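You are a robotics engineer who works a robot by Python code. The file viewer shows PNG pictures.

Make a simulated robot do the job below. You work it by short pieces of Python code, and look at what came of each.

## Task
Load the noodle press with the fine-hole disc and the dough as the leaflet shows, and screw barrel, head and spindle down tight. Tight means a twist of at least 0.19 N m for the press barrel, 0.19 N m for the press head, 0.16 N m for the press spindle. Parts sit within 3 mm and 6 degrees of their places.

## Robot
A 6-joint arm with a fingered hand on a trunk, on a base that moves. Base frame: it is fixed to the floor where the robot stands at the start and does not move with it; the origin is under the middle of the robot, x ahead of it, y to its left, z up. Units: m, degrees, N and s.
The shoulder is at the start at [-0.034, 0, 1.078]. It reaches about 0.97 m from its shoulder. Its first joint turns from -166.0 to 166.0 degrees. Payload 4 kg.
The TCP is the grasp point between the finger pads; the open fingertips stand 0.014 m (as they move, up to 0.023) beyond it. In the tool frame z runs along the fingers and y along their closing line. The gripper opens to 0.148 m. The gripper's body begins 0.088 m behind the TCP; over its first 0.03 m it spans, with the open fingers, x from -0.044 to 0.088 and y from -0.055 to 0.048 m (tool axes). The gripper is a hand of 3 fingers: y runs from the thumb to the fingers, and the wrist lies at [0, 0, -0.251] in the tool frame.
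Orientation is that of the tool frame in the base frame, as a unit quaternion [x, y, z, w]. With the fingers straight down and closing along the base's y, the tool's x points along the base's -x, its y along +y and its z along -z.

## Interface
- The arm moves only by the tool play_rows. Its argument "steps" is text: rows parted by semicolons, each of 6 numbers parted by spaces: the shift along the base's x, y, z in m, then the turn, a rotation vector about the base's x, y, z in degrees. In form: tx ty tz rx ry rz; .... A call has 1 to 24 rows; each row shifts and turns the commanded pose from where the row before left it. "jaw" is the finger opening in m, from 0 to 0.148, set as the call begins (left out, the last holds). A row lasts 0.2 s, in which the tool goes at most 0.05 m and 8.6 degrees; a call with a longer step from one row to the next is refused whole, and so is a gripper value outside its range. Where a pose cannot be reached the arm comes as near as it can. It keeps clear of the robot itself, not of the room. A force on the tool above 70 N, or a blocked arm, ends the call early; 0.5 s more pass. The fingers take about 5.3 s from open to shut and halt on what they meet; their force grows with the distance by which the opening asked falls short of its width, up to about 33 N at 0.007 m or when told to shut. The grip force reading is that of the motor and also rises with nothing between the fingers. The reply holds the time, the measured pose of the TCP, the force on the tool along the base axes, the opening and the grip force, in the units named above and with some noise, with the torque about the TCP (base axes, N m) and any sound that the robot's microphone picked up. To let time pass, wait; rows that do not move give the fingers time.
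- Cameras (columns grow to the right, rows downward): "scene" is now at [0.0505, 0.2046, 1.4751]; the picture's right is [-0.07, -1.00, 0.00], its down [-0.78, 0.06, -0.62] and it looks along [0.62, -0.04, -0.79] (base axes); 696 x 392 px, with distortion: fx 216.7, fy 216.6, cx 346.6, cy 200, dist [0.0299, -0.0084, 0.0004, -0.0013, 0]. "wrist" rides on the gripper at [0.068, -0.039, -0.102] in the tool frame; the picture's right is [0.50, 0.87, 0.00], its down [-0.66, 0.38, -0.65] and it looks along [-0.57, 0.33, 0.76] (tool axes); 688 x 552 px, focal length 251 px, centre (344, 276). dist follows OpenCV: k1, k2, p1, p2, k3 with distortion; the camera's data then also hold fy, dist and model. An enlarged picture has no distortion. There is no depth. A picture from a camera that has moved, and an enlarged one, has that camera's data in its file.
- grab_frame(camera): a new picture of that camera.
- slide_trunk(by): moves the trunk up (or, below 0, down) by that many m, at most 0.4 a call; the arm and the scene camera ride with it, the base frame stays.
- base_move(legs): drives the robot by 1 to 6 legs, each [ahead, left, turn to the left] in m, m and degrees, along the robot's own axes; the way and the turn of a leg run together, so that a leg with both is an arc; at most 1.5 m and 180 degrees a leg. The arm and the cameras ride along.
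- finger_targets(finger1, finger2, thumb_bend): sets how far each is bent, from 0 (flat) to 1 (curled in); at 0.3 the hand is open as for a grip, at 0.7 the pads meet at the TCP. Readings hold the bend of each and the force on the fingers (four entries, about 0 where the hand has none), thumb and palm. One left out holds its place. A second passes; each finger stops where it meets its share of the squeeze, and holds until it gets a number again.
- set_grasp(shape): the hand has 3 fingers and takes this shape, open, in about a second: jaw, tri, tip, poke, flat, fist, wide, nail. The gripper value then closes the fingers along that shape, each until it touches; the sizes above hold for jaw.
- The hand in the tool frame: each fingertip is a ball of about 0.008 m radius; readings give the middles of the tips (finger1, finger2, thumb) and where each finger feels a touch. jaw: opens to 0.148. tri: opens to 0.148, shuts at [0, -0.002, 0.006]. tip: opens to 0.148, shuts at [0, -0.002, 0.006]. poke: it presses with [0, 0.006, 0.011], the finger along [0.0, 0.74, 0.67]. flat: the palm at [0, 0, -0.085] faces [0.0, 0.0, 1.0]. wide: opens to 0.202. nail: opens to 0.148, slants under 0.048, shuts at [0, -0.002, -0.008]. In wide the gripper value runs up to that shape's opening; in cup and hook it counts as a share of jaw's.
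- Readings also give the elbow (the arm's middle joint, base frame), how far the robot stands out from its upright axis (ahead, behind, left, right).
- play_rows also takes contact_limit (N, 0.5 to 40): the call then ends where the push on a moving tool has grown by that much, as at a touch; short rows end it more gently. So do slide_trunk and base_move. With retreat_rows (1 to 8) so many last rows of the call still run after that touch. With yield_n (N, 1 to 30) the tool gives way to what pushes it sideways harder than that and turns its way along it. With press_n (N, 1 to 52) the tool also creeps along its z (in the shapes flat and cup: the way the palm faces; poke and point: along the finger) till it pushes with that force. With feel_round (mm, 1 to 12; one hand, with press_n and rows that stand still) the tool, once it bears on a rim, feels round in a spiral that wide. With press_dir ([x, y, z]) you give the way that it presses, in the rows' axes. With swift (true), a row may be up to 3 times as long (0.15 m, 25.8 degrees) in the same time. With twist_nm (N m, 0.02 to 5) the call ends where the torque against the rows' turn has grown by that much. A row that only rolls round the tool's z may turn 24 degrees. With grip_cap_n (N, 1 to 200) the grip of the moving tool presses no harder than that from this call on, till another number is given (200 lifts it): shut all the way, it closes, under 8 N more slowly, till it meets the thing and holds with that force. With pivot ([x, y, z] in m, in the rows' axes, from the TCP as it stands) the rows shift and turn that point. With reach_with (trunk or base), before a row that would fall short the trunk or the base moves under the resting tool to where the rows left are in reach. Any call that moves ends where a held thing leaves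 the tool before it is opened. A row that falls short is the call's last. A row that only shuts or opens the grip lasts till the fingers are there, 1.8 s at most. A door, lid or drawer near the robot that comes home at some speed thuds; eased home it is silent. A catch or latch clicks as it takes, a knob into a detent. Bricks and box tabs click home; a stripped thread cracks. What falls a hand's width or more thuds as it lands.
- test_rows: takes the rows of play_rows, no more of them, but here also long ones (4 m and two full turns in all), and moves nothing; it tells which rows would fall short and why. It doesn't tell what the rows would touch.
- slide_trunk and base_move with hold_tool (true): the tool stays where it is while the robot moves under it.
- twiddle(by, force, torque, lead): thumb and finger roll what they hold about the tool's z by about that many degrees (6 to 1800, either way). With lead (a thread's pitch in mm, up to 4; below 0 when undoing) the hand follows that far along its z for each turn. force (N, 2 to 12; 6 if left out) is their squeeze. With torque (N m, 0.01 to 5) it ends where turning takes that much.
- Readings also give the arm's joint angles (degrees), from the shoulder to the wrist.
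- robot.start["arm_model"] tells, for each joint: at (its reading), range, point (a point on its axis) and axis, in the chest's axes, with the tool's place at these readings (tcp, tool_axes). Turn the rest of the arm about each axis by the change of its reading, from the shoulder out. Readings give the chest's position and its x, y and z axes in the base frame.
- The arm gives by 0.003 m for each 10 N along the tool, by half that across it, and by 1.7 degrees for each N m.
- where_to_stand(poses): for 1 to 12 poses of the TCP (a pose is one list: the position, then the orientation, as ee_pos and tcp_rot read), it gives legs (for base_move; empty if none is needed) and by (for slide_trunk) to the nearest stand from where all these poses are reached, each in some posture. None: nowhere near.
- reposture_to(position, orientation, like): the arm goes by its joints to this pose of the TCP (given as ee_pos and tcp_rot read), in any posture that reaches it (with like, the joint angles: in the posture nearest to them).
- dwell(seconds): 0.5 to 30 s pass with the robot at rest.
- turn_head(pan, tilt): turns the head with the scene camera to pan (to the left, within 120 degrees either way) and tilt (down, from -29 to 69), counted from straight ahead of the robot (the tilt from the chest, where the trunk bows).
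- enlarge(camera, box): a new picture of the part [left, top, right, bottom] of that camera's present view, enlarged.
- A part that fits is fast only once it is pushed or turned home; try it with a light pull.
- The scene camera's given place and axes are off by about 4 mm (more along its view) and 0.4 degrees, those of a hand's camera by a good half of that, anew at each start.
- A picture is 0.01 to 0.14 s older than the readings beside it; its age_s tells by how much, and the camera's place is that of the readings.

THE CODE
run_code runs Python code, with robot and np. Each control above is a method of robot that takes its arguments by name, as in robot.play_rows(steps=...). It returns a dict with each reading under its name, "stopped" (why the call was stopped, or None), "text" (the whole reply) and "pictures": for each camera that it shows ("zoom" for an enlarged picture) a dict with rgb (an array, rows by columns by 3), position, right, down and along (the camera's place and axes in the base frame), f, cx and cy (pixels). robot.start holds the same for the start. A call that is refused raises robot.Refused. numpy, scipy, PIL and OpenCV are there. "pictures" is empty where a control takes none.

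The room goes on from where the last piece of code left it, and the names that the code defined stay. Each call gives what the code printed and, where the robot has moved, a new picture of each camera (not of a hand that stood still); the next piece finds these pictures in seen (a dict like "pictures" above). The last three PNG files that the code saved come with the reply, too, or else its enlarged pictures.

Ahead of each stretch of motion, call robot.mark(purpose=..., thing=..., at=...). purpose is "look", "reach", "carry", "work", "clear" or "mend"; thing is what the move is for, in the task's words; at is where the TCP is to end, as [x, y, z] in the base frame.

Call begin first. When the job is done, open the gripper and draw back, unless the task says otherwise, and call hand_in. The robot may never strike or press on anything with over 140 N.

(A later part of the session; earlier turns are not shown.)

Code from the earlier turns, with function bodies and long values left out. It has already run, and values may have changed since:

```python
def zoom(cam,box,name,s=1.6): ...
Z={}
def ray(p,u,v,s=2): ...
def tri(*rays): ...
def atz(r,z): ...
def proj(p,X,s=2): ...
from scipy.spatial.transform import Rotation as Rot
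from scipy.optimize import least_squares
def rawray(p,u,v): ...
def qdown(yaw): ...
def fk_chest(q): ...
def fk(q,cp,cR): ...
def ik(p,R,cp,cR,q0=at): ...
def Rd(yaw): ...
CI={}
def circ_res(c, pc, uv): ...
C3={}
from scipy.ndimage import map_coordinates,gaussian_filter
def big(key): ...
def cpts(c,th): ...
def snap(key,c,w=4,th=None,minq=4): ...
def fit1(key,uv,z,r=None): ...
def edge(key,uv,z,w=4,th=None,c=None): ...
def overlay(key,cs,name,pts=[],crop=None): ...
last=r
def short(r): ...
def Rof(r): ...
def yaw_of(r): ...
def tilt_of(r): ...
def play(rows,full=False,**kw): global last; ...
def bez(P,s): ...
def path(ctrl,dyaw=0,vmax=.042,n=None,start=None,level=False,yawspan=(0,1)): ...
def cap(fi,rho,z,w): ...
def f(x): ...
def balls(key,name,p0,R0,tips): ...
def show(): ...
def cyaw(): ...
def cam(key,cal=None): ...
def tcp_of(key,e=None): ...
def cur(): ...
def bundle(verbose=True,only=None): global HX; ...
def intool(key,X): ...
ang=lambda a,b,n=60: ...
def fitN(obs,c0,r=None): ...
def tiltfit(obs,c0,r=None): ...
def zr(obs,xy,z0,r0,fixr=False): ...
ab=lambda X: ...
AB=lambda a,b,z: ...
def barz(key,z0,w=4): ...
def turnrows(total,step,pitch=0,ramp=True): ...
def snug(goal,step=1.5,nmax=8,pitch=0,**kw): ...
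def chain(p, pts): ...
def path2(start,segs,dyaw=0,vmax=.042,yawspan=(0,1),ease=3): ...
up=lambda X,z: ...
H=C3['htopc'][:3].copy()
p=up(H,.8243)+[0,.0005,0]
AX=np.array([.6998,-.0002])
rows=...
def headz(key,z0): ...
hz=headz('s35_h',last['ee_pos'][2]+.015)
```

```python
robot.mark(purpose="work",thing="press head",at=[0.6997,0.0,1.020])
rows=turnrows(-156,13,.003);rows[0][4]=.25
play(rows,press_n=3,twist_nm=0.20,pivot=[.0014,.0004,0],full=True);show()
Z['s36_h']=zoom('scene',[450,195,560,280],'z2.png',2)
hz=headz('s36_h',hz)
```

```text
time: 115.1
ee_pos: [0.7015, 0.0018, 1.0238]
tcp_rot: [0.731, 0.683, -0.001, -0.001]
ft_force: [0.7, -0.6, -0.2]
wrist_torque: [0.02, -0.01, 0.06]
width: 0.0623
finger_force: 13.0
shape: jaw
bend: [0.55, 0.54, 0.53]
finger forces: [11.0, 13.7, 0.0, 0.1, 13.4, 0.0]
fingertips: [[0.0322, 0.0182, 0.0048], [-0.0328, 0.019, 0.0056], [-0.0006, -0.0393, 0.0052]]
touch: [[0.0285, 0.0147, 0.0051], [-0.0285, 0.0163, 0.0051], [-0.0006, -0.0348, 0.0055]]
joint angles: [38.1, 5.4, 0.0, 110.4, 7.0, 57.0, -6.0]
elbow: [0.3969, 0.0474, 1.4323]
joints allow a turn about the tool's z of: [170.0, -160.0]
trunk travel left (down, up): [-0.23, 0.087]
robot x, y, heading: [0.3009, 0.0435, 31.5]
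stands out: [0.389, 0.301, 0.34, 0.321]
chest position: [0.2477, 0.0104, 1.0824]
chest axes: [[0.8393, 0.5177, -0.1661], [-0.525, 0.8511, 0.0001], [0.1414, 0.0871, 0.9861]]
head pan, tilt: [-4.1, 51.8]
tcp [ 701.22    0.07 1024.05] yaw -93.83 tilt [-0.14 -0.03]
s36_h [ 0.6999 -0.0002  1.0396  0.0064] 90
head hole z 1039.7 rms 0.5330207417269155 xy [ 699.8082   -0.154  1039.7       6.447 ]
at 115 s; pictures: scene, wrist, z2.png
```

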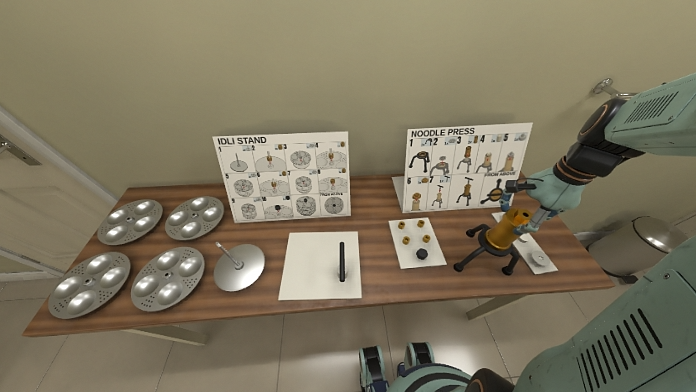

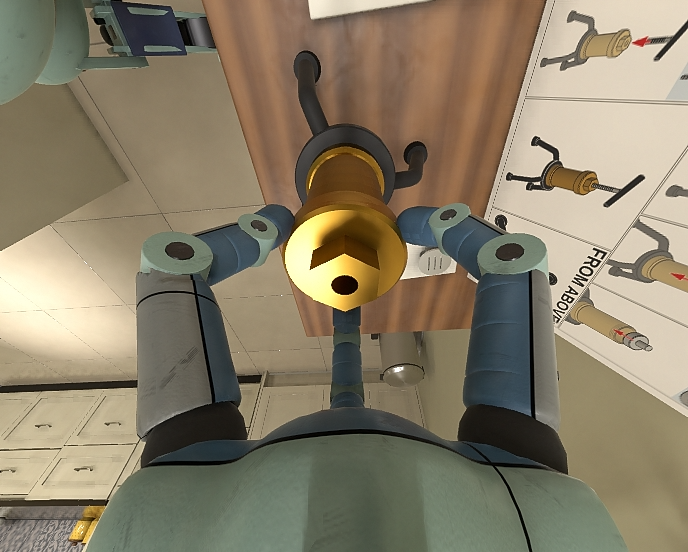

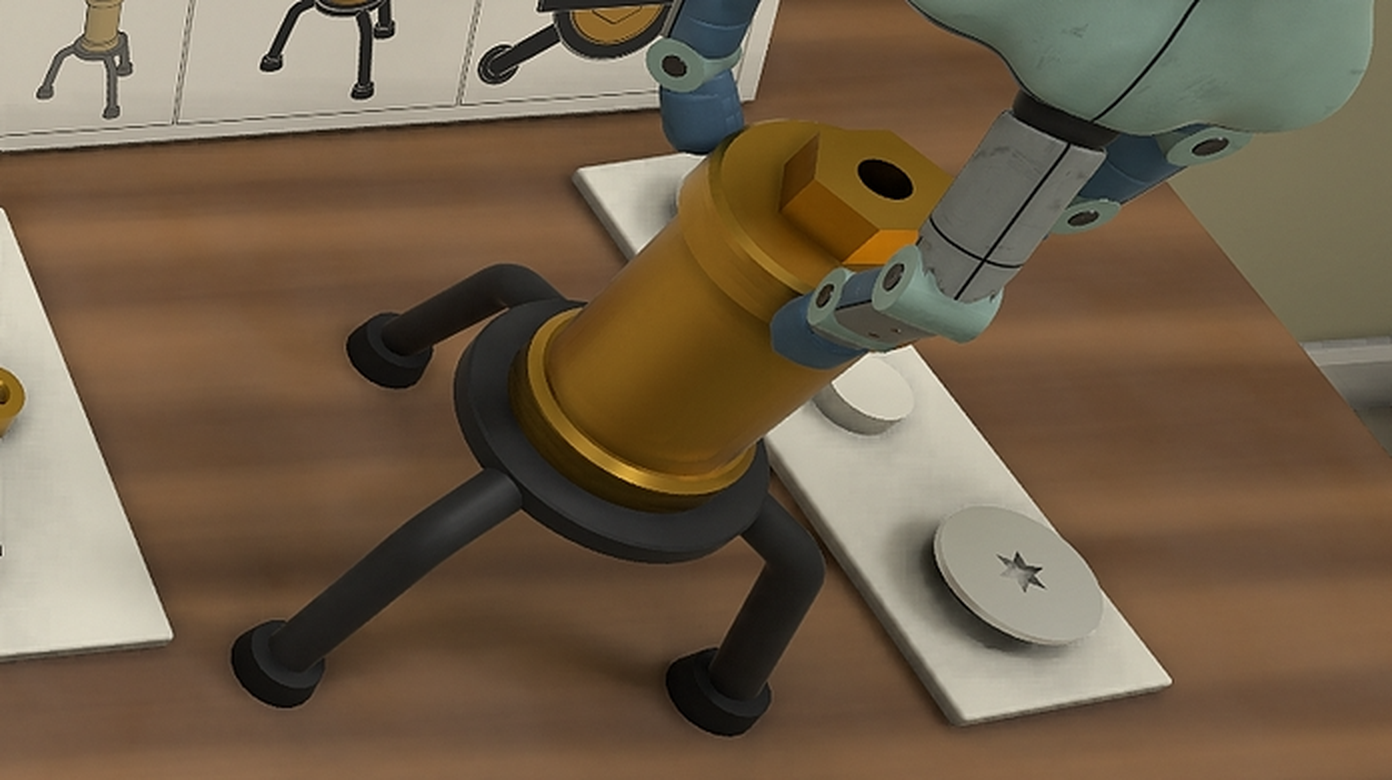

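```python
rz=lambda v,a:Rot.from_euler('z',a,degrees=True).apply(v)
pv=rz([.0014,.0004,0],-156)
play(turnrows(-170,12,.003),press_n=2,twist_nm=0.18,pivot=[float(x) for x in pv],full=True);show()
pv=rz(pv,-170);print(pv)
Z['s37_h']=zoom('scene',[450,195,560,280],'z2.png',2)
hz=headz('s37_h',hz)
```

```text
time: 118.8
ee_pos: [0.698, -0.0008, 1.0235]
tcp_rot: [0.743, -0.67, 0.001, 0.0]
ft_force: [-0.2, 1.4, -1.9]
wrist_torque: [-0.01, -0.01, 0.06]
width: 0.0623
finger_force: 13.6
shape: jaw
bend: [0.55, 0.54, 0.53]
finger forces: [11.1, 12.7, 0.1, 0.0, 13.5, 0.1]
fingertips: [[0.0322, 0.0182, 0.0048], [-0.0328, 0.019, 0.0056], [0.0003, -0.0389, 0.0066]]
touch: [[0.0283, 0.0155, 0.0052], [-0.0289, 0.0166, 0.005], [-0.0018, -0.034, 0.0057]]
joint angles: [38.4, 4.9, 0.0, 111.3, 7.1, 56.3, 163.7]
elbow: [0.3919, 0.0514, 1.4331]
joints allow a turn about the tool's z of: [0.0, -330.0]
trunk travel left (down, up): [-0.23, 0.087]
robot x, y, heading: [0.3009, 0.0435, 31.5]
stands out: [0.387, 0.301, 0.34, 0.355]
chest position: [0.2477, 0.0105, 1.0824]
chest axes: [[0.8393, 0.5177, -0.1662], [-0.525, 0.8511, 0.0], [0.1414, 0.0872, 0.9861]]
head pan, tilt: [-4.1, 51.8]
tcp [ 697.16   -2.07 1023.73] yaw 95.93 tilt [ 0.1  -0.08]
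[0.0009 0.0011 0.    ]
s37_h [ 0.6997 -0.0001  1.0383  0.0065] 90
head hole z 1038.2 rms 0.4339738855430513 xy [ 699.8054   -0.1899 1038.2       6.4531]
at 119 s; pictures: scene, wrist, z2.png
```

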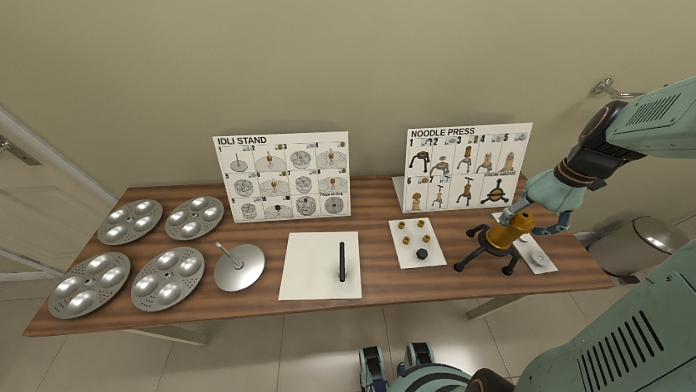

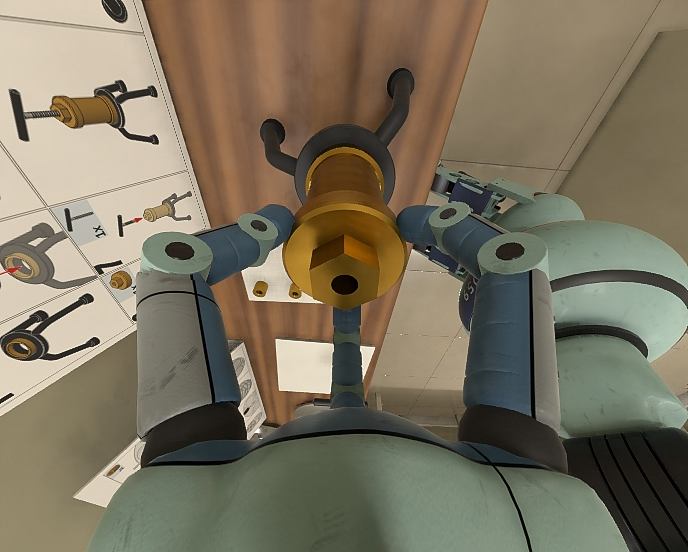

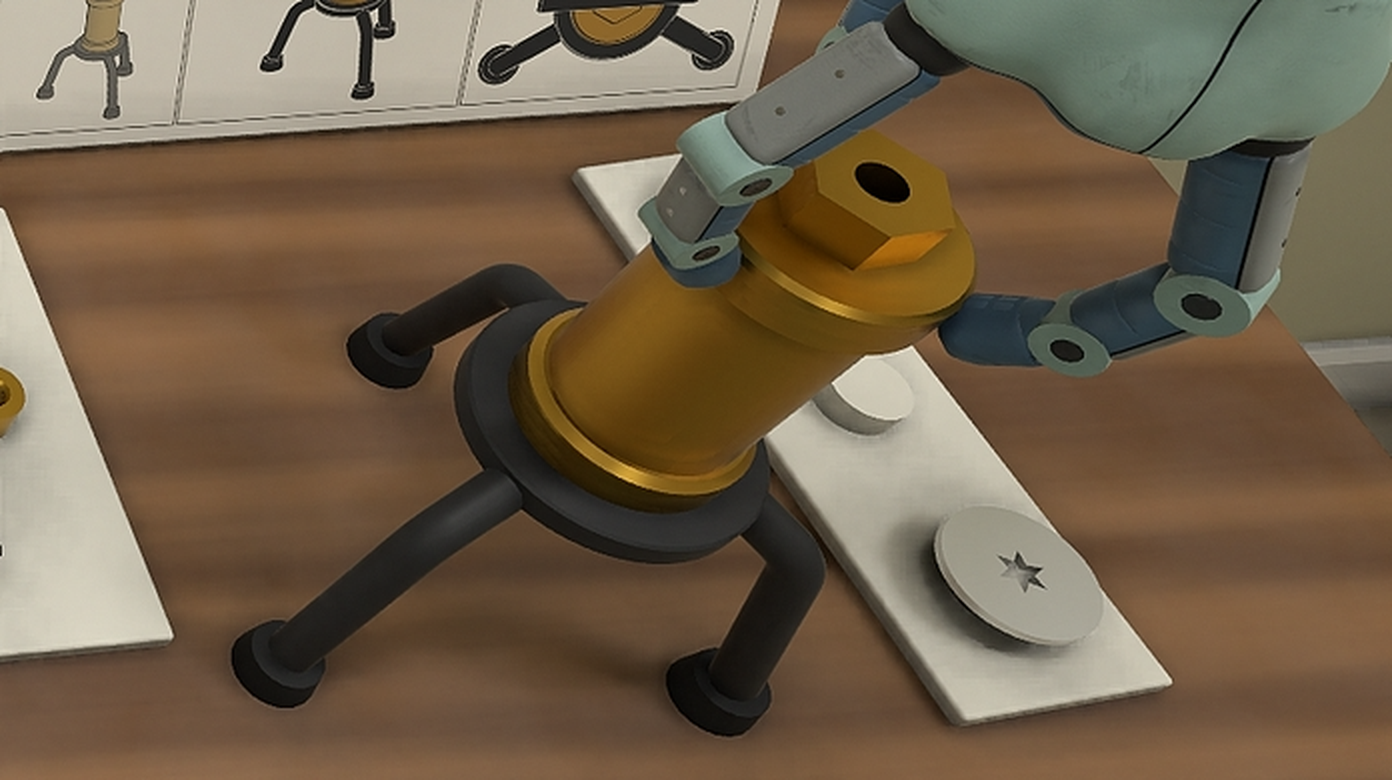

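```python
play([[0]*6],jaw=0.078)
rows=np.array(turnrows(326,23.5));rows[:,:3]+=np.array([.0013,.0010,-.002])/len(rows)
play(rows)
play([[0]*6]*3,jaw=0.055,grip_cap_n=11);print(last['mean force'])
play(turnrows(-230,10,.003),press_n=2,twist_nm=0.17,full=True);show()
Z['s38_h']=zoom('scene',[450,195,560,280],'z2.png',2)
hz=headz('s38_h',hz)
```

```text
t 119.7 stop None pos [0.6979, -0.0009, 1.0236] yaw/tilt 96.0 [ 0.09 -0.08] F [0.4, -0.2, 0.4] T [0.0, 0.01, 0.03] w 0.0779 ff 0.0 q7 163.6
t 123.2 stop None pos [0.7007, 0.001, 1.0204] yaw/tilt 62.26 [-0.16  0.04] F [-0.3, -0.2, 0.8] T [0.02, 0.03, -0.01] w 0.0787 ff 0.1 q7 -162.1
t 124.7 stop None pos [0.7009, 0.0009, 1.0199] yaw/tilt 62.01 [-0.2  -0.12] F [-0.6, -0.8, -0.5] T [0.01, 0.04, -0.01] w 0.0614 ff 11.2 q7 -161.8
[0.04, -0.37, -0.16]
time: 129.9
ee_pos: [0.6996, -0.0002, 1.0183]
tcp_rot: [0.994, 0.105, 0.001, 0.0]
ft_force: [-2.1, -2.1, 1.1]
wrist_torque: [0.03, 0.04, 0.04]
width: 0.0617
finger_force: 10.7
shape: jaw
bend: [0.54, 0.54, 0.53]
finger forces: [9.5, 9.8, 0.1, 0.1, 9.5, 0.0]
fingertips: [[0.0327, 0.0203, 0.0046], [-0.0326, 0.0191, 0.006], [0.0008, -0.0383, 0.0055]]
touch: [[0.0294, 0.0173, 0.0048], [-0.0278, 0.0169, 0.0051], [-0.0002, -0.0329, 0.0051]]
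joint angles: [38.1, 5.5, 0.0, 111.4, 7.1, 55.7, 67.8]
elbow: [0.3967, 0.0472, 1.4325]
joints allow a turn about the tool's z of: [100.0, -240.0]
trunk travel left (down, up): [-0.23, 0.087]
robot x, y, heading: [0.3008, 0.0434, 31.5]
stands out: [0.422, 0.301, 0.34, 0.309]
chest position: [0.2473, 0.0102, 1.0824]
chest axes: [[0.8393, 0.5177, -0.1657], [-0.525, 0.8511, 0.0001], [0.1411, 0.0869, 0.9862]]
head pan, tilt: [-4.1, 51.8]
tcp [ 698.43   -0.82 1018.58] yaw -167.81 tilt [-0.05 -0.03]
s38_h [0.6997 0.     1.0365 0.0064] 90
head hole z 1036.3 rms 0.846430413232207 xy [ 699.9297   -0.0728 1036.3       6.4419]
at 130 s; pictures: scene, wrist, z2.png
```

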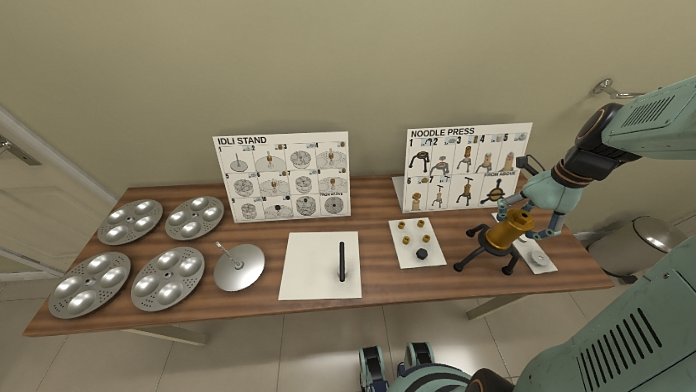

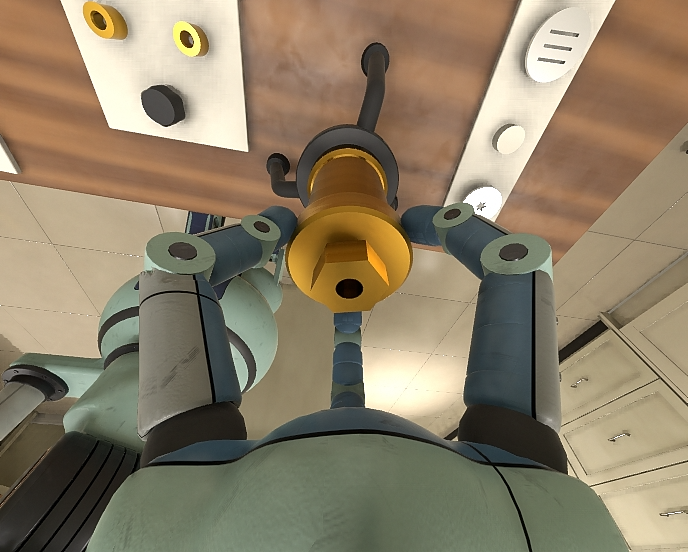

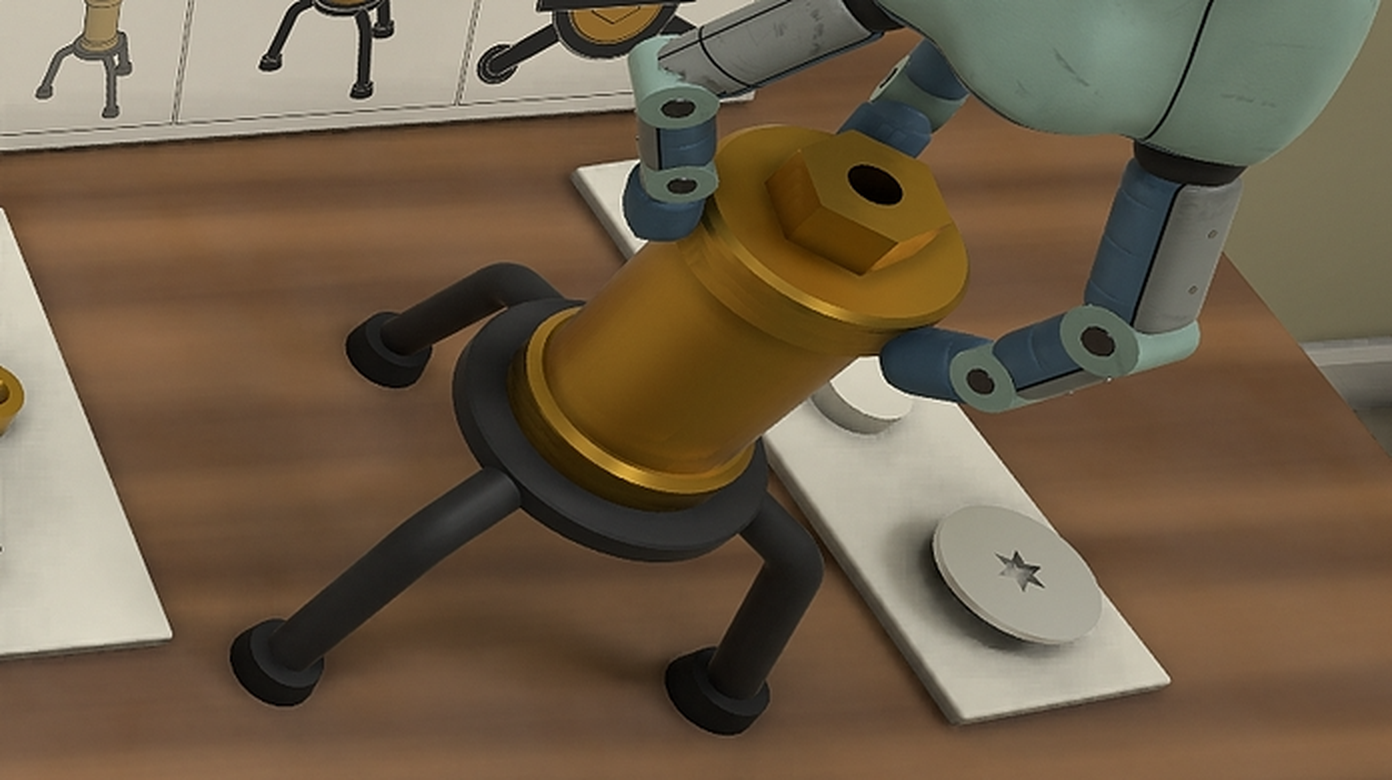

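```python
play(turnrows(-97,7.5,.003),press_n=2,twist_nm=0.17,full=True);show()
Z['s39_h']=zoom('scene',[450,195,560,280],'z2.png',2)
hz=headz('s39_h',hz)
```

```text
time: 133.2
ee_pos: [0.7008, 0.0004, 1.0177]
tcp_rot: [0.739, -0.674, 0.002, 0.0]
ft_force: [0.2, -0.1, 1.4]
wrist_torque: [0.02, 0.03, 0.05]
width: 0.0617
finger_force: 11.1
shape: jaw
bend: [0.53, 0.54, 0.53]
finger forces: [10.2, 8.8, 0.0, 0.1, 9.8, 0.1]
fingertips: [[0.0338, 0.0186, 0.005], [-0.0323, 0.0189, 0.0048], [0.0008, -0.0383, 0.0055]]
touch: [[0.0296, 0.0173, 0.0053], [-0.0266, 0.0173, 0.005], [-0.0002, -0.0326, 0.0055]]
joint angles: [37.9, 5.5, 0.0, 111.5, 6.8, 55.4, 165.0]
elbow: [0.3967, 0.0472, 1.4325]
joints allow a turn about the tool's z of: [0.0, -330.0]
trunk travel left (down, up): [-0.23, 0.087]
robot x, y, heading: [0.3009, 0.0435, 31.5]
stands out: [0.389, 0.301, 0.34, 0.354]
chest position: [0.2476, 0.0105, 1.0824]
chest axes: [[0.8393, 0.5177, -0.1661], [-0.525, 0.8511, 0.0], [0.1413, 0.0872, 0.9861]]
head pan, tilt: [-4.1, 51.8]
tcp [ 699.26    0.79 1017.64] yaw 95.25 tilt [ 0.06 -0.18]
s39_h [ 0.6999 -0.0002  1.0355  0.0064] 90
head hole z 1035.6 rms 0.4667856991049415 xy [ 699.7549   -0.1577 1035.6       6.429 ]
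at 133 s; pictures: scene, wrist, z2.png
```

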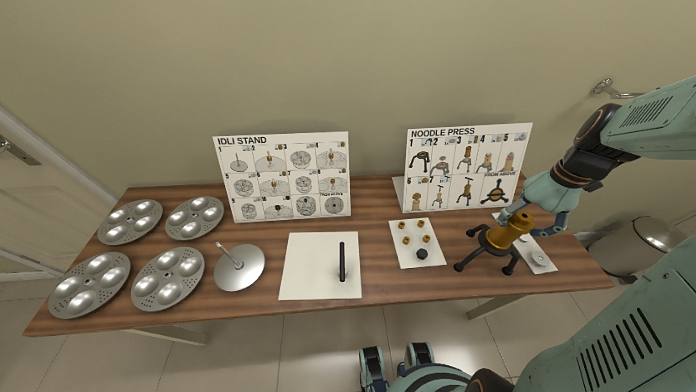

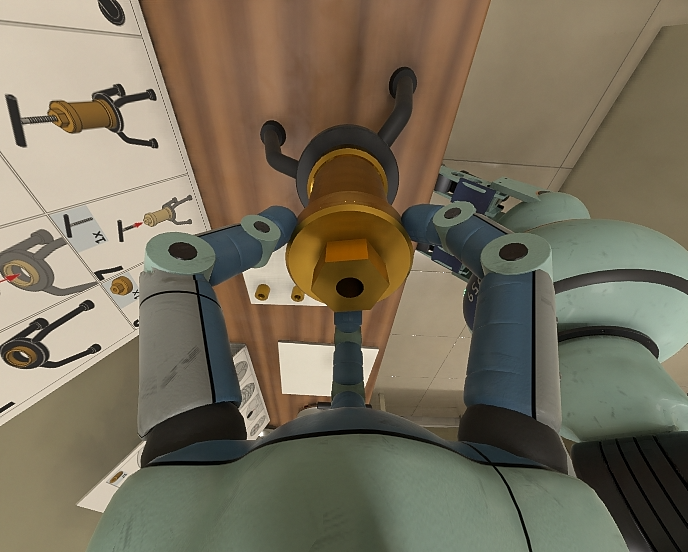

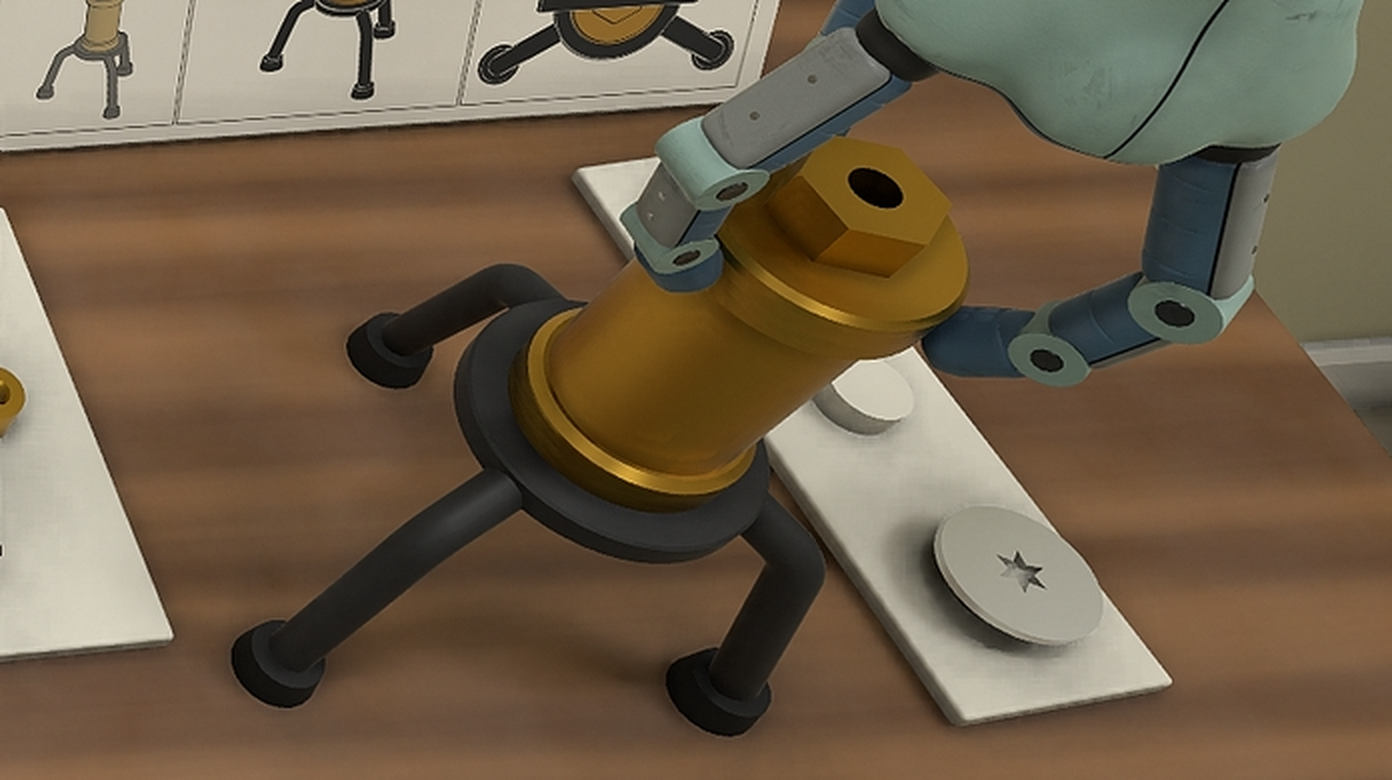

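```python
play([[0]*6],jaw=0.078)
play(turnrows(270,23.5))
play([[0]*6]*3,jaw=0.055,grip_cap_n=12);print(last['mean force'])
play([[0,0,-.003*5/360,0,0,-5]]*24,press_n=3,twist_nm=0.20,full=True);show()
Z['s40_h']=zoom('scene',[450,195,560,280],'z2.png',2)
hz=headz('s40_h',hz)
```

```text
t 134.2 stop None pos [0.7008, 0.0004, 1.0174] yaw/tilt 95.27 [ 0.18 -0.32] F [-0.3, 0.6, 0.4] T [-0.02, 0.04, 0.01] w 0.078 ff 0.0 q7 165.0
t 137.3 stop None pos [0.7013, 0.0016, 1.0164] yaw/tilt 5.16 [-0.1  -0.23] F [0.4, -0.2, -0.8] T [-0.01, -0.01, 0.02] w 0.0782 ff 0.1 q7 -104.8
t 138.8 stop None pos [0.7006, 0.0016, 1.0167] yaw/tilt 5.04 [ 0.02 -0.34] F [-0.1, -0.7, -0.9] T [-0.03, 0.02, -0.02] w 0.0612 ff 11.5 q7 -104.5
[0.14, -0.34, 0.48]
time: 141.9
ee_pos: [0.7005, -0.0001, 1.0156]
tcp_rot: [0.428, 0.904, -0.002, -0.001]
ft_force: [-0.5, -0.4, 2.2]
wrist_torque: [-0.04, -0.01, 0.15]
width: 0.0612
finger_force: 11.8
shape: jaw
bend: [0.54, 0.54, 0.53]
finger forces: [10.5, 10.5, 0.1, 0.0, 10.9, 0.1]
fingertips: [[0.0321, 0.0188, 0.0049], [-0.0322, 0.0194, 0.0052], [0.0007, -0.0388, 0.0062]]
touch: [[0.0278, 0.0157, 0.0044], [-0.0276, 0.0162, 0.004], [-0.0005, -0.0337, 0.0058]]
joint angles: [38.0, 6.0, 0.0, 111.3, 7.0, 55.6, -49.2]
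elbow: [0.4022, 0.0476, 1.4326]
joints allow a turn about the tool's z of: [220.0, -120.0]
trunk travel left (down, up): [-0.23, 0.087]
robot x, y, heading: [0.3009, 0.0435, 31.5]
stands out: [0.377, 0.301, 0.34, 0.311]
chest position: [0.2476, 0.0106, 1.0824]
chest axes: [[0.8393, 0.5177, -0.1661], [-0.525, 0.8511, 0.0], [0.1413, 0.0872, 0.9861]]
head pan, tilt: [-4.1, 51.8]
stopped in row 12: the torque grew by the amount asked; the commanded pose is now the measured one
tcp [ 699.21    0.19 1016.19] yaw -50.86 tilt [-0.11 -0.05]
s40_h [ 0.6997 -0.0002  1.0351  0.0064] 90
head hole z 1035.1 rms 0.3412395704551927 xy [ 699.7469   -0.2021 1035.1       6.4464]
at 142 s; pictures: scene, wrist, z2.png
```

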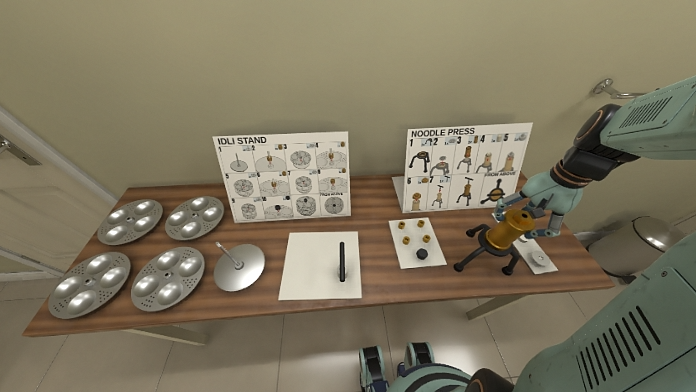

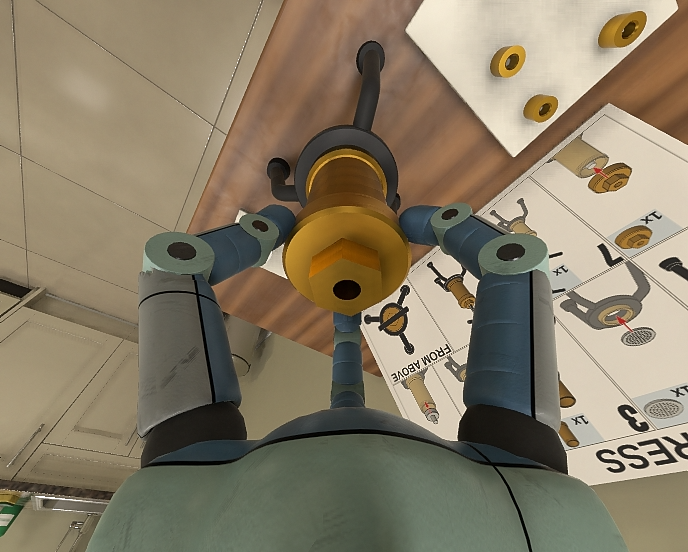

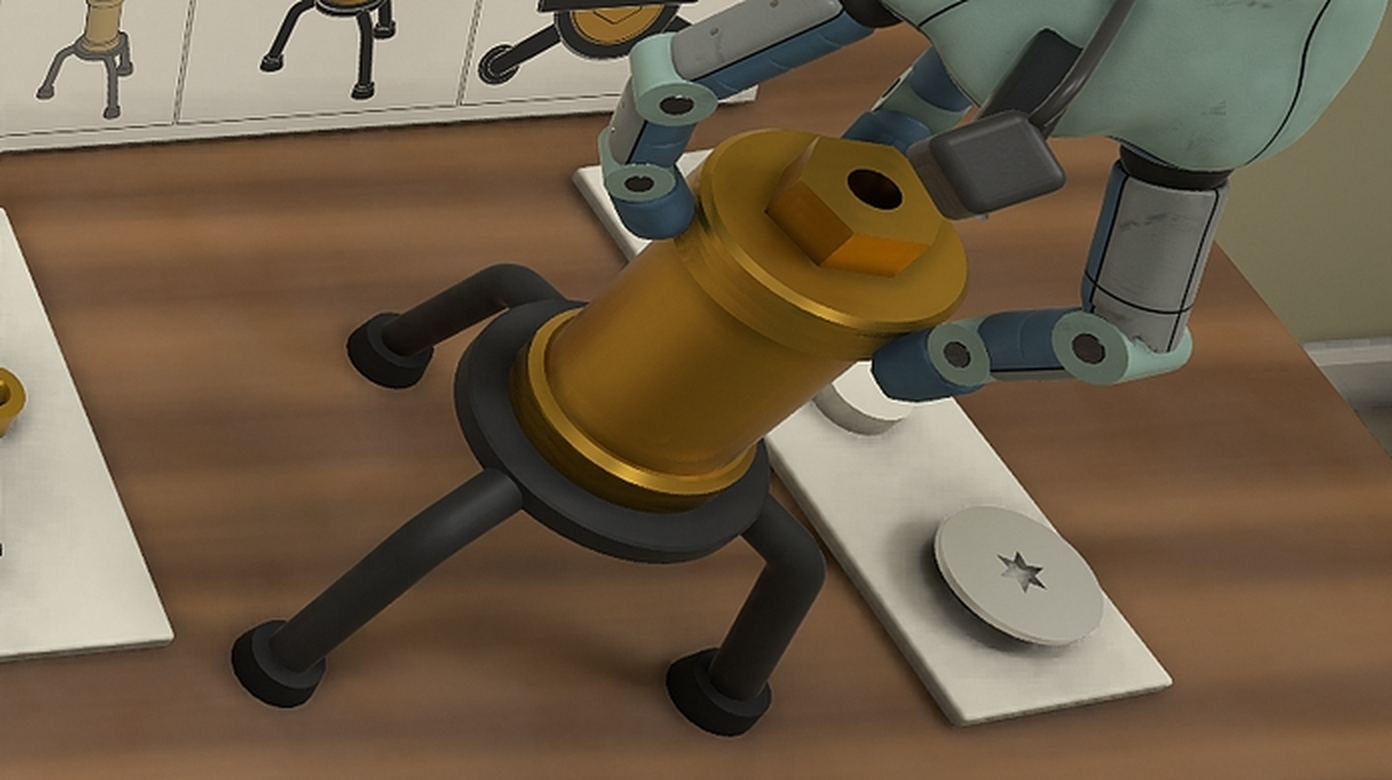

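```python
snug(0.29,nmax=5)
Z['s41_h']=zoom('scene',[450,195,560,280],'z2.png',2)
hz=headz('s41_h',hz)
Z['w41_h']=zoom('wrist',[255,135,440,325],'z1.png',2)
Z['s41_sp']=zoom('scene',[315,232,370,292],'z3.png',2)
```

```text
t 142.5 stop None pos [0.7006, -0.0001, 1.0157] yaw/tilt -51.95 [-0.26 -0.  ] F [1.1, -0.1, -0.7] T [-0.06, 0.0, 0.22] w 0.0614 ff 12.1 q7 -48.0
t 143.0 stop None pos [0.7006, -0.0001, 1.0157] yaw/tilt -53.49 [0.15 0.05] F [-0.3, 0.1, 0.4] T [-0.03, 0.06, 0.22] w 0.0614 ff 11.7 q7 -46.7
t 143.4 stop None pos [0.7006, -0.0002, 1.0157] yaw/tilt -54.87 [-0.25  0.26] F [-0.3, 0.4, 0.3] T [-0.08, -0.01, 0.25] w 0.0614 ff 11.9 q7 -45.6
t 143.9 stop None pos [0.7006, -0.0002, 1.0157] yaw/tilt -56.46 [-0.25  0.26] F [0.6, -0.1, -0.3] T [-0.05, 0.03, 0.3] w 0.0612 ff 12.4 q7 -43.9
s41_h [ 0.6997 -0.0002  1.0352  0.0064] 90
head hole z 1035.2 rms 0.3221455847559885 xy [ 699.7084   -0.1897 1035.2       6.4495]
at 144 s; pictures: scene, wrist, z2.png, z1.png, z3.png
```

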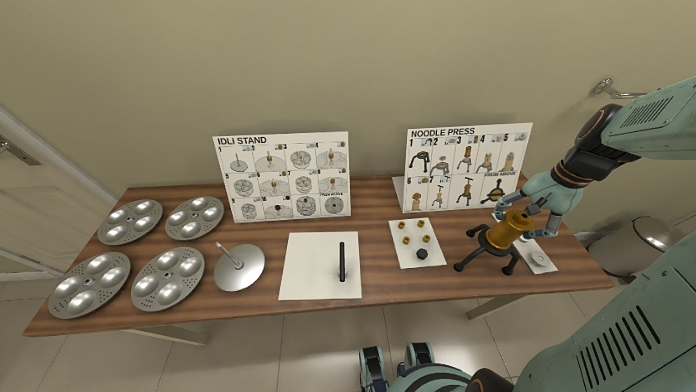

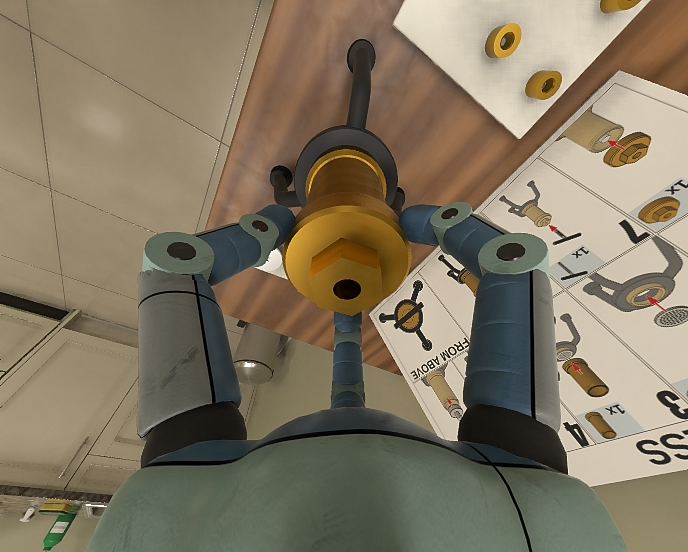

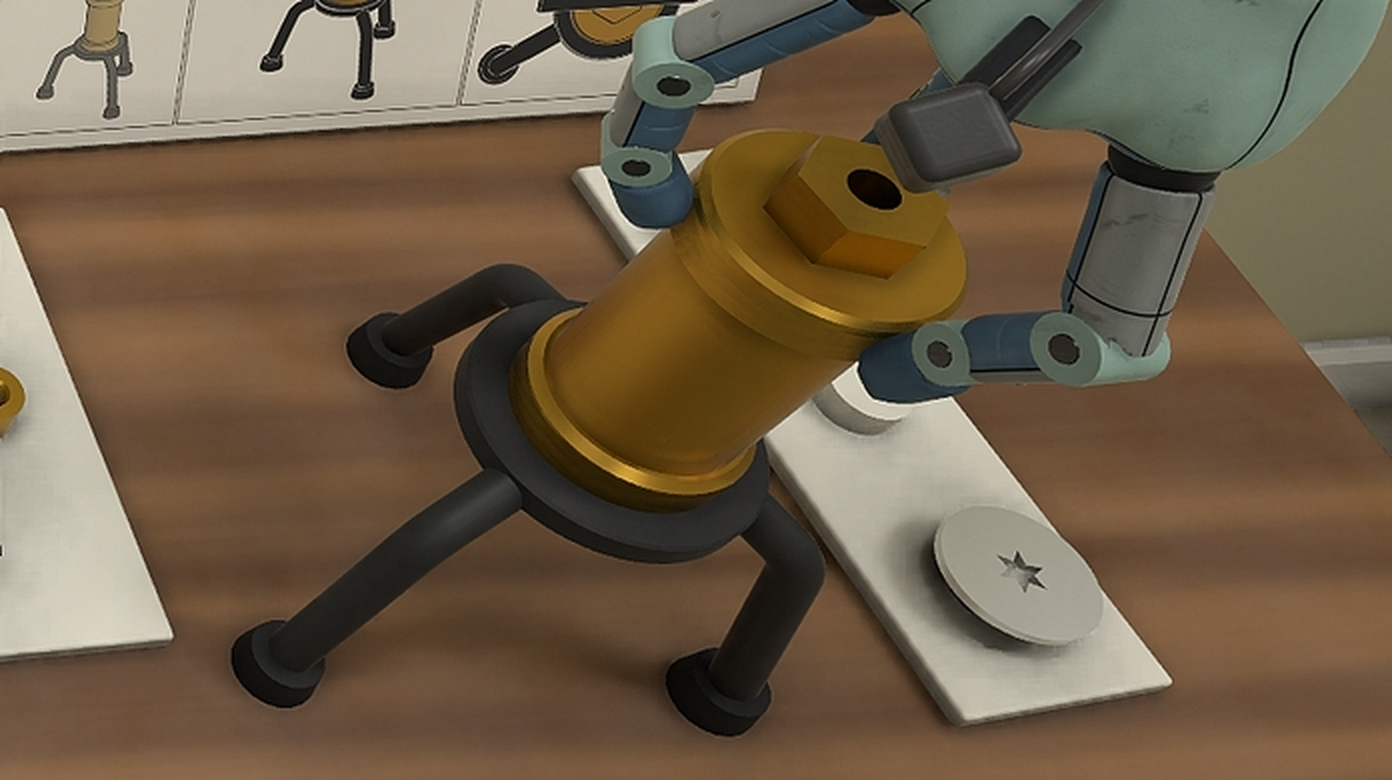

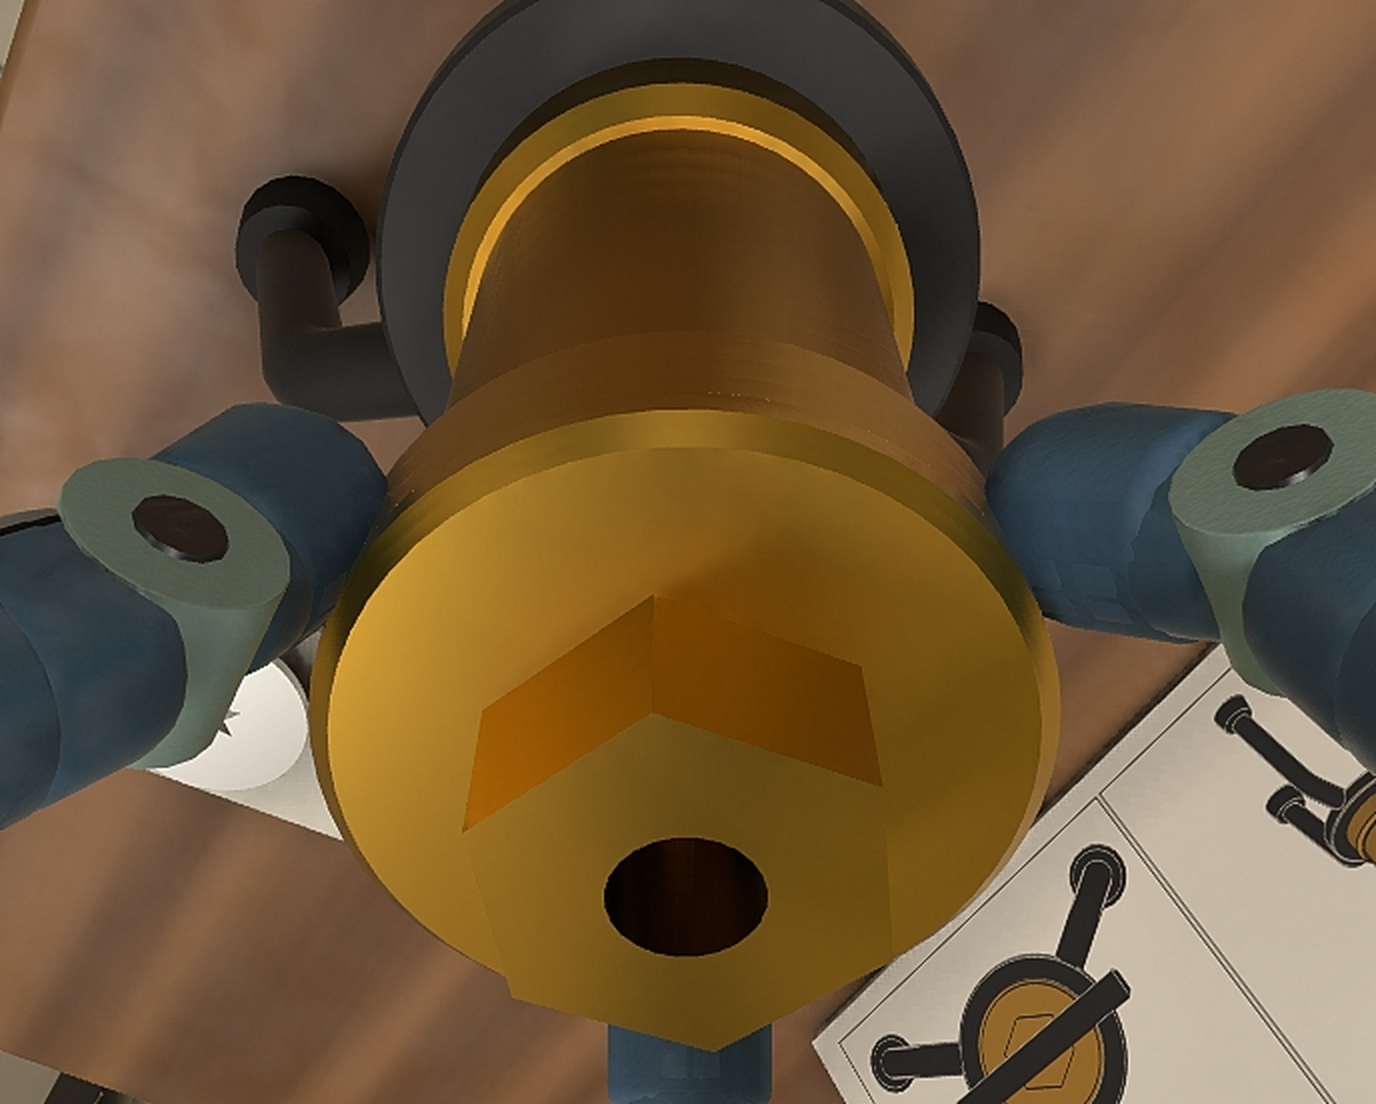

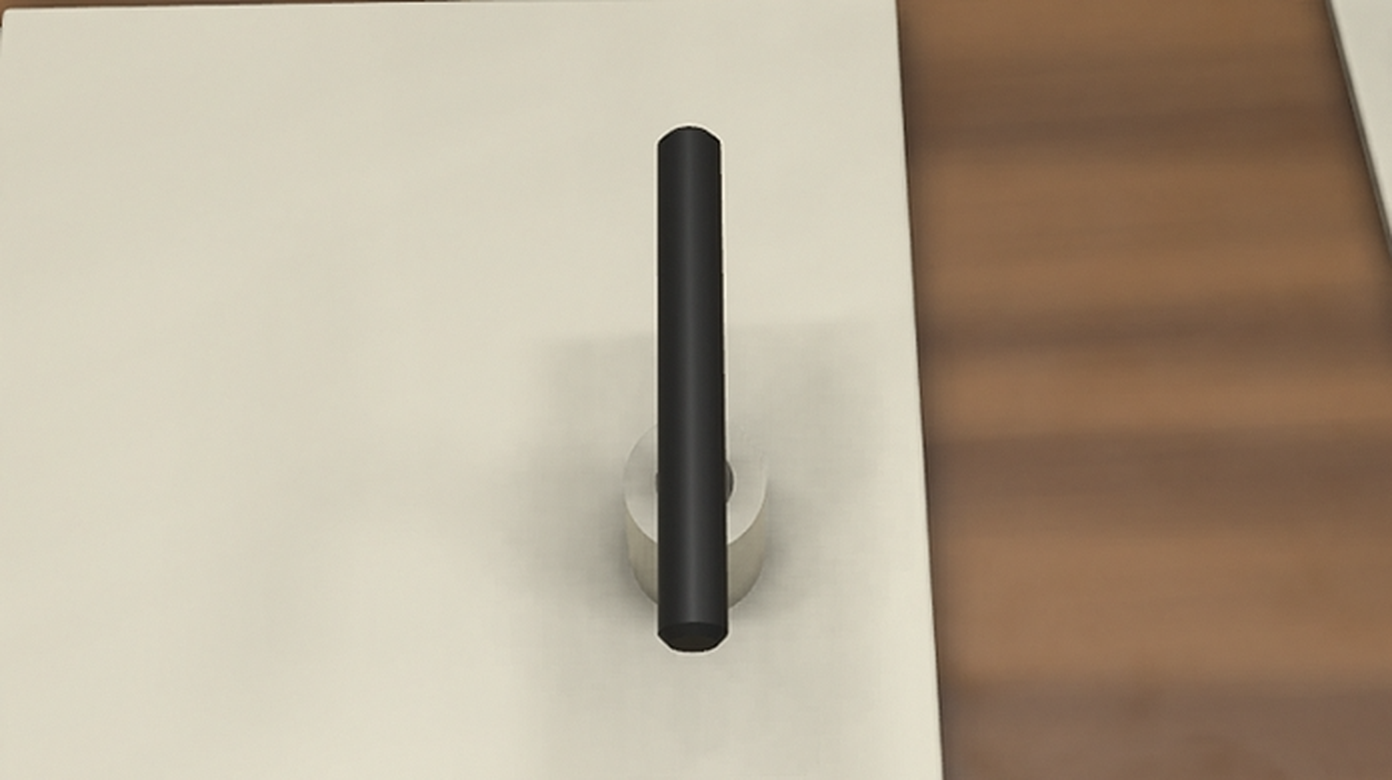

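```python
def cyl_sil(key,c,d,r,ts):
    pc=cam(key);v=pc['position']-c;v=v-d*(v@d);L=np.linalg.norm(v);v/=L;w=np.cross(d,v)
    out=[]
    for sg in (1,-1):
        n=v*r/L+sg*w*np.sqrt(1-(r/L)**2)
        out.append(proj(pc,c+r*n+np.outer(ts,d)))
    return out
def cyl_snap(key,c,d,r,ts,w=6,minq=6):
    im=big(key);out=[];s=np.arange(-w-2,w+2.01,.25)
    for a in cyl_sil(key,c,d,r,ts):
        b=a[-1]-a[0];b/=np.linalg.norm(b);n=np.array([b[1],-b[0]])
        for ai in a:
            if not(w+3<ai[0]<im.shape[1]-w-3 and w+3<ai[1]<im.shape[0]-w-3): continue
            pr=0
            for o in(-2,0,2):
                q=ai+o*b+np.outer(s,n);pr=pr+np.stack([map_coordinates(im[...,k],[q[:,1],q[:,0]],order=1) for k in range(3)],1)/3
            g=np.linalg.norm(gaussian_filter(np.gradient(pr,axis=0),(3,0)),axis=1)*4
            g2=g.copy();g2[:8]=0;g2[-8:]=0;j=g2.argmax()
            if g[j]<minq or g[j]<g[j-1] or g[j]<g[j+1]: continue
            out.append(ai+s[j]*n)
    return key,np.array(out)
def dirv(az,el): return np.array([np.cos(az)*np.cos(el),np.sin(az)*np.cos(el),np.sin(el)])
def cyl_res(obs,c,d,r):
    out=[]
    for k,uv in obs:
        pc=cam(k)
        for q in uv:
            o,e=ray(pc,*q);n=np.cross(e,d);out.append((abs((o-c)@n)/np.linalg.norm(n)-r)*1e3)
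    return np.array(out)
def handle_fit(keys,c0,az0,r0=.007,ws=(14,5,3),ts=np.linspace(-.048,.048,25),fixr=False):
    x=np.array([0,0,np.radians(az0),0,r0]);side=np.array([-np.sin(x[2]),np.cos(x[2]),0])
    g=lambda x:(c0+side*x[0]+[0,0,x[1]],dirv(x[2],x[3]),r0 if fixr else x[4])
    for w in ws:
        obs=[cyl_snap(k,*g(x),ts,w) for k in keys]
        s=least_squares(lambda x:cyl_res(obs,*g(x)),x,x_scale=1e-3,loss='cauchy',f_scale=.15);x=s.x
    c,d,r=g(x);print('handle',c*1e3,'az',np.degrees(x[2]),'el',np.degrees(x[3]),'r',r*1e3,[(k,len(u),round(float(np.median(abs(cyl_res([(k,u)],c,d,r)))),2)) for k,u in obs])
    return c,d,r
HC,HD,HR=handle_fit(['s41_sp','s_parts','w32_sp','w26_sp','w6_sp'],up(C3['hold'],.9075),28.4)
# thread pitch from the rings in the side view
pc=cam('w27_sp')
for q in [(980,245),(955,290),(930,345),(900,402),(867,460),(830,520),(790,583),(748,650),(620,897)]:
    o,e=ray(pc,*q);t=(C3['hold'][:2]-o[:2])@e[:2]/(e[:2]@e[:2]);t-=.006/np.linalg.norm(e[:2]);print(round((o+e*t)[2]*1e3,1),end=' ')
CI['colF'].append(edge('w41_h',[(444,310),(680,83),(914,310)],.9218,4,th=ang(154-95,154+95)))
CI['holeF']=[edge('w41_h',[(604,897),(686,837),(768,897),(686,956)],1.035,3),edge('s41_h',None,1.0352,3,c=np.r_[.6997,-.0002,1.0352,.0065])]
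C3['holeF']=np.r_[.6997,-.0002,1.0352,.0065]
CI['headF']=[edge('w41_h',[(329,730),(685,447),(1041,730),(440,530),(930,530)],1.019,4,th=ang(154-130,154+130)),edge('s41_h',None,1.0192,3,c=np.r_[.6997,-.0002,1.0192,.031],th=ang(50,260))]
C3['headF']=np.r_[.6997,-.0002,1.0192,.031]
for k in ['h34','hh34']: CI.pop(k,None)
bundle(only=['w41','holeF','headF','colF','hold'])
```

```text
handle [443.2959 364.2685 907.4902] az 28.294320138854335 el 0.013010027196767237 r 6.93066318869317 [('s41_sp', 50, 0.11), ('s_parts', 50, 0.06), ('w32_sp', 39, 0.04), ('w26_sp', 26, 0.03), ('w6_sp', 48, 0.03)]
849.6 854.0 859.1 864.2 869.2 874.2 879.2 884.3 900.6 w41_h [ 0.6989 -0.0008  0.9218  0.0324] 60
w41_h [ 0.6989 -0.0006  1.035   0.0065] 90
s41_h [ 0.6997 -0.0002  1.0352  0.0064] 90
w41_h [ 0.6989 -0.0007  1.019   0.0308] 56
s41_h [ 0.6997 -0.0002  1.0192  0.031 ] 56
scene [0.2865 0.3404 0.2885] [-0.7595  1.8252  1.8338] sd [0.6514 1.3671 1.6298]
wrist [ 0.1869 -0.0558 -0.0748] [-1.7731 -1.1472 -2.1876] tool [ 1.103  -2.6843 -0.9074] sd [0.0446 0.0459 0.0509] [0.2281 1.3201 1.5229]
w41 [-0.0224  0.0448  0.0176] [ 0.5695  0.3637 -0.1668]
hold [443.26 364.3  848.52  16.01] [0.3 0.4 0.3]
colF [699.6   -0.27 921.95  32.48] [0.3 0.3 0.3 0.3 0.3 0.2 0.2 0.3]
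holeF [ 699.38   -0.1  1035.36    6.46] [0.2 0.1]
headF [ 699.69   -0.27 1019.     30.96] [0.2 0.2]
hand [ 60.6786 -42.0801   8.5913  53.3286  -8.9439   8.0149] [0.2 0.4 0.4 0.6 0.2 0.5]
at 144 s; pictures: none, as the robot has not moved
```

```python
robot.mark(purpose="clear",thing="press head",at=[0.6997,0.0,1.065])
play([[0]*6],jaw=0.076)
p=np.array([.6997,0,1.016]);OFF=.0052
ty=lambda yaw:np.array([np.cos(np.radians(90+yaw)),np.sin(np.radians(90+yaw)),0])
G=HC+OFF*ty(28.3)
rows=path2(p,[[up(p,1.06)],[up(p,1.125),up(G,1.10),up(G,.975)],[up(G,.955)]],dyaw=28.3+56.6,yawspan=(.08,.92),ease=4)
for q in np.cumsum(rows,0): print(ab(q[:3]+p),q[5])
robot.mark(purpose="reach",thing="press spindle",at=[G[0],G[1],0.9135])
play(rows);show()
Z['w42_sp']=zoom('wrist',[240,110,450,310],'z1.png',2)
Z['s42_sp']=zoom('scene',[290,220,390,300],'z2.png',2)
overlay('w42_sp',[C3['hold']],'z1.png',pts=[HC,HC+HD*.0535,HC-HD*.0535])
```

```text
t 144.9 stop None pos [0.7006, -0.0002, 1.0157] yaw/tilt -56.97 [-0.29  0.42] F [-0.2, -0.3, 0.8] T [-0.01, 0.0, 0.0] w 0.0759 ff 0.0 q7 -43.6
[ 0.5953 -0.3677  1.0262] 0.0
[ 0.5953 -0.3677  1.0466] 0.0
[ 0.5948 -0.3592  1.0741] 2.7433673469387747
[ 0.5926 -0.3213  1.088 ] 9.962755102040816
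[ 0.5902 -0.281   1.0933] 17.182142857142857
[ 0.5878 -0.2404  1.0947] 24.401530612244898
[ 0.5854 -0.1997  1.0937] 31.620918367346935
[ 0.5831 -0.1592  1.0906] 38.84030612244898
[ 0.5807 -0.1188  1.0855] 46.05969387755101
[ 0.5783 -0.0788  1.0782] 53.27908163265306
[ 0.576  -0.0393  1.0685] 60.498469387755115
[ 0.5738 -0.0008  1.0555] 67.71785714285714
[0.5716 0.0358 1.0378] 74.93724489795919
[0.5698 0.0673 1.0124] 82.15663265306124
[0.5689 0.0811 0.9855] 84.9
[0.5689 0.0822 0.9652] 84.9
[0.5689 0.0822 0.955 ] 84.9
t 148.7 stop None pos [0.4429, 0.369, 0.9543] yaw/tilt 27.77 [-0.19 -0.17] F [0.4, -0.8, 0.2] T [0.01, -0.01, 0.01] w 0.0761 ff 0.1 q7 -47.1
tcp [442.53 368.24 954.47] yaw 27.94 tilt [-0.24 -0.13]
at 149 s; pictures: scene, wrist, z2.png, z1.png
```

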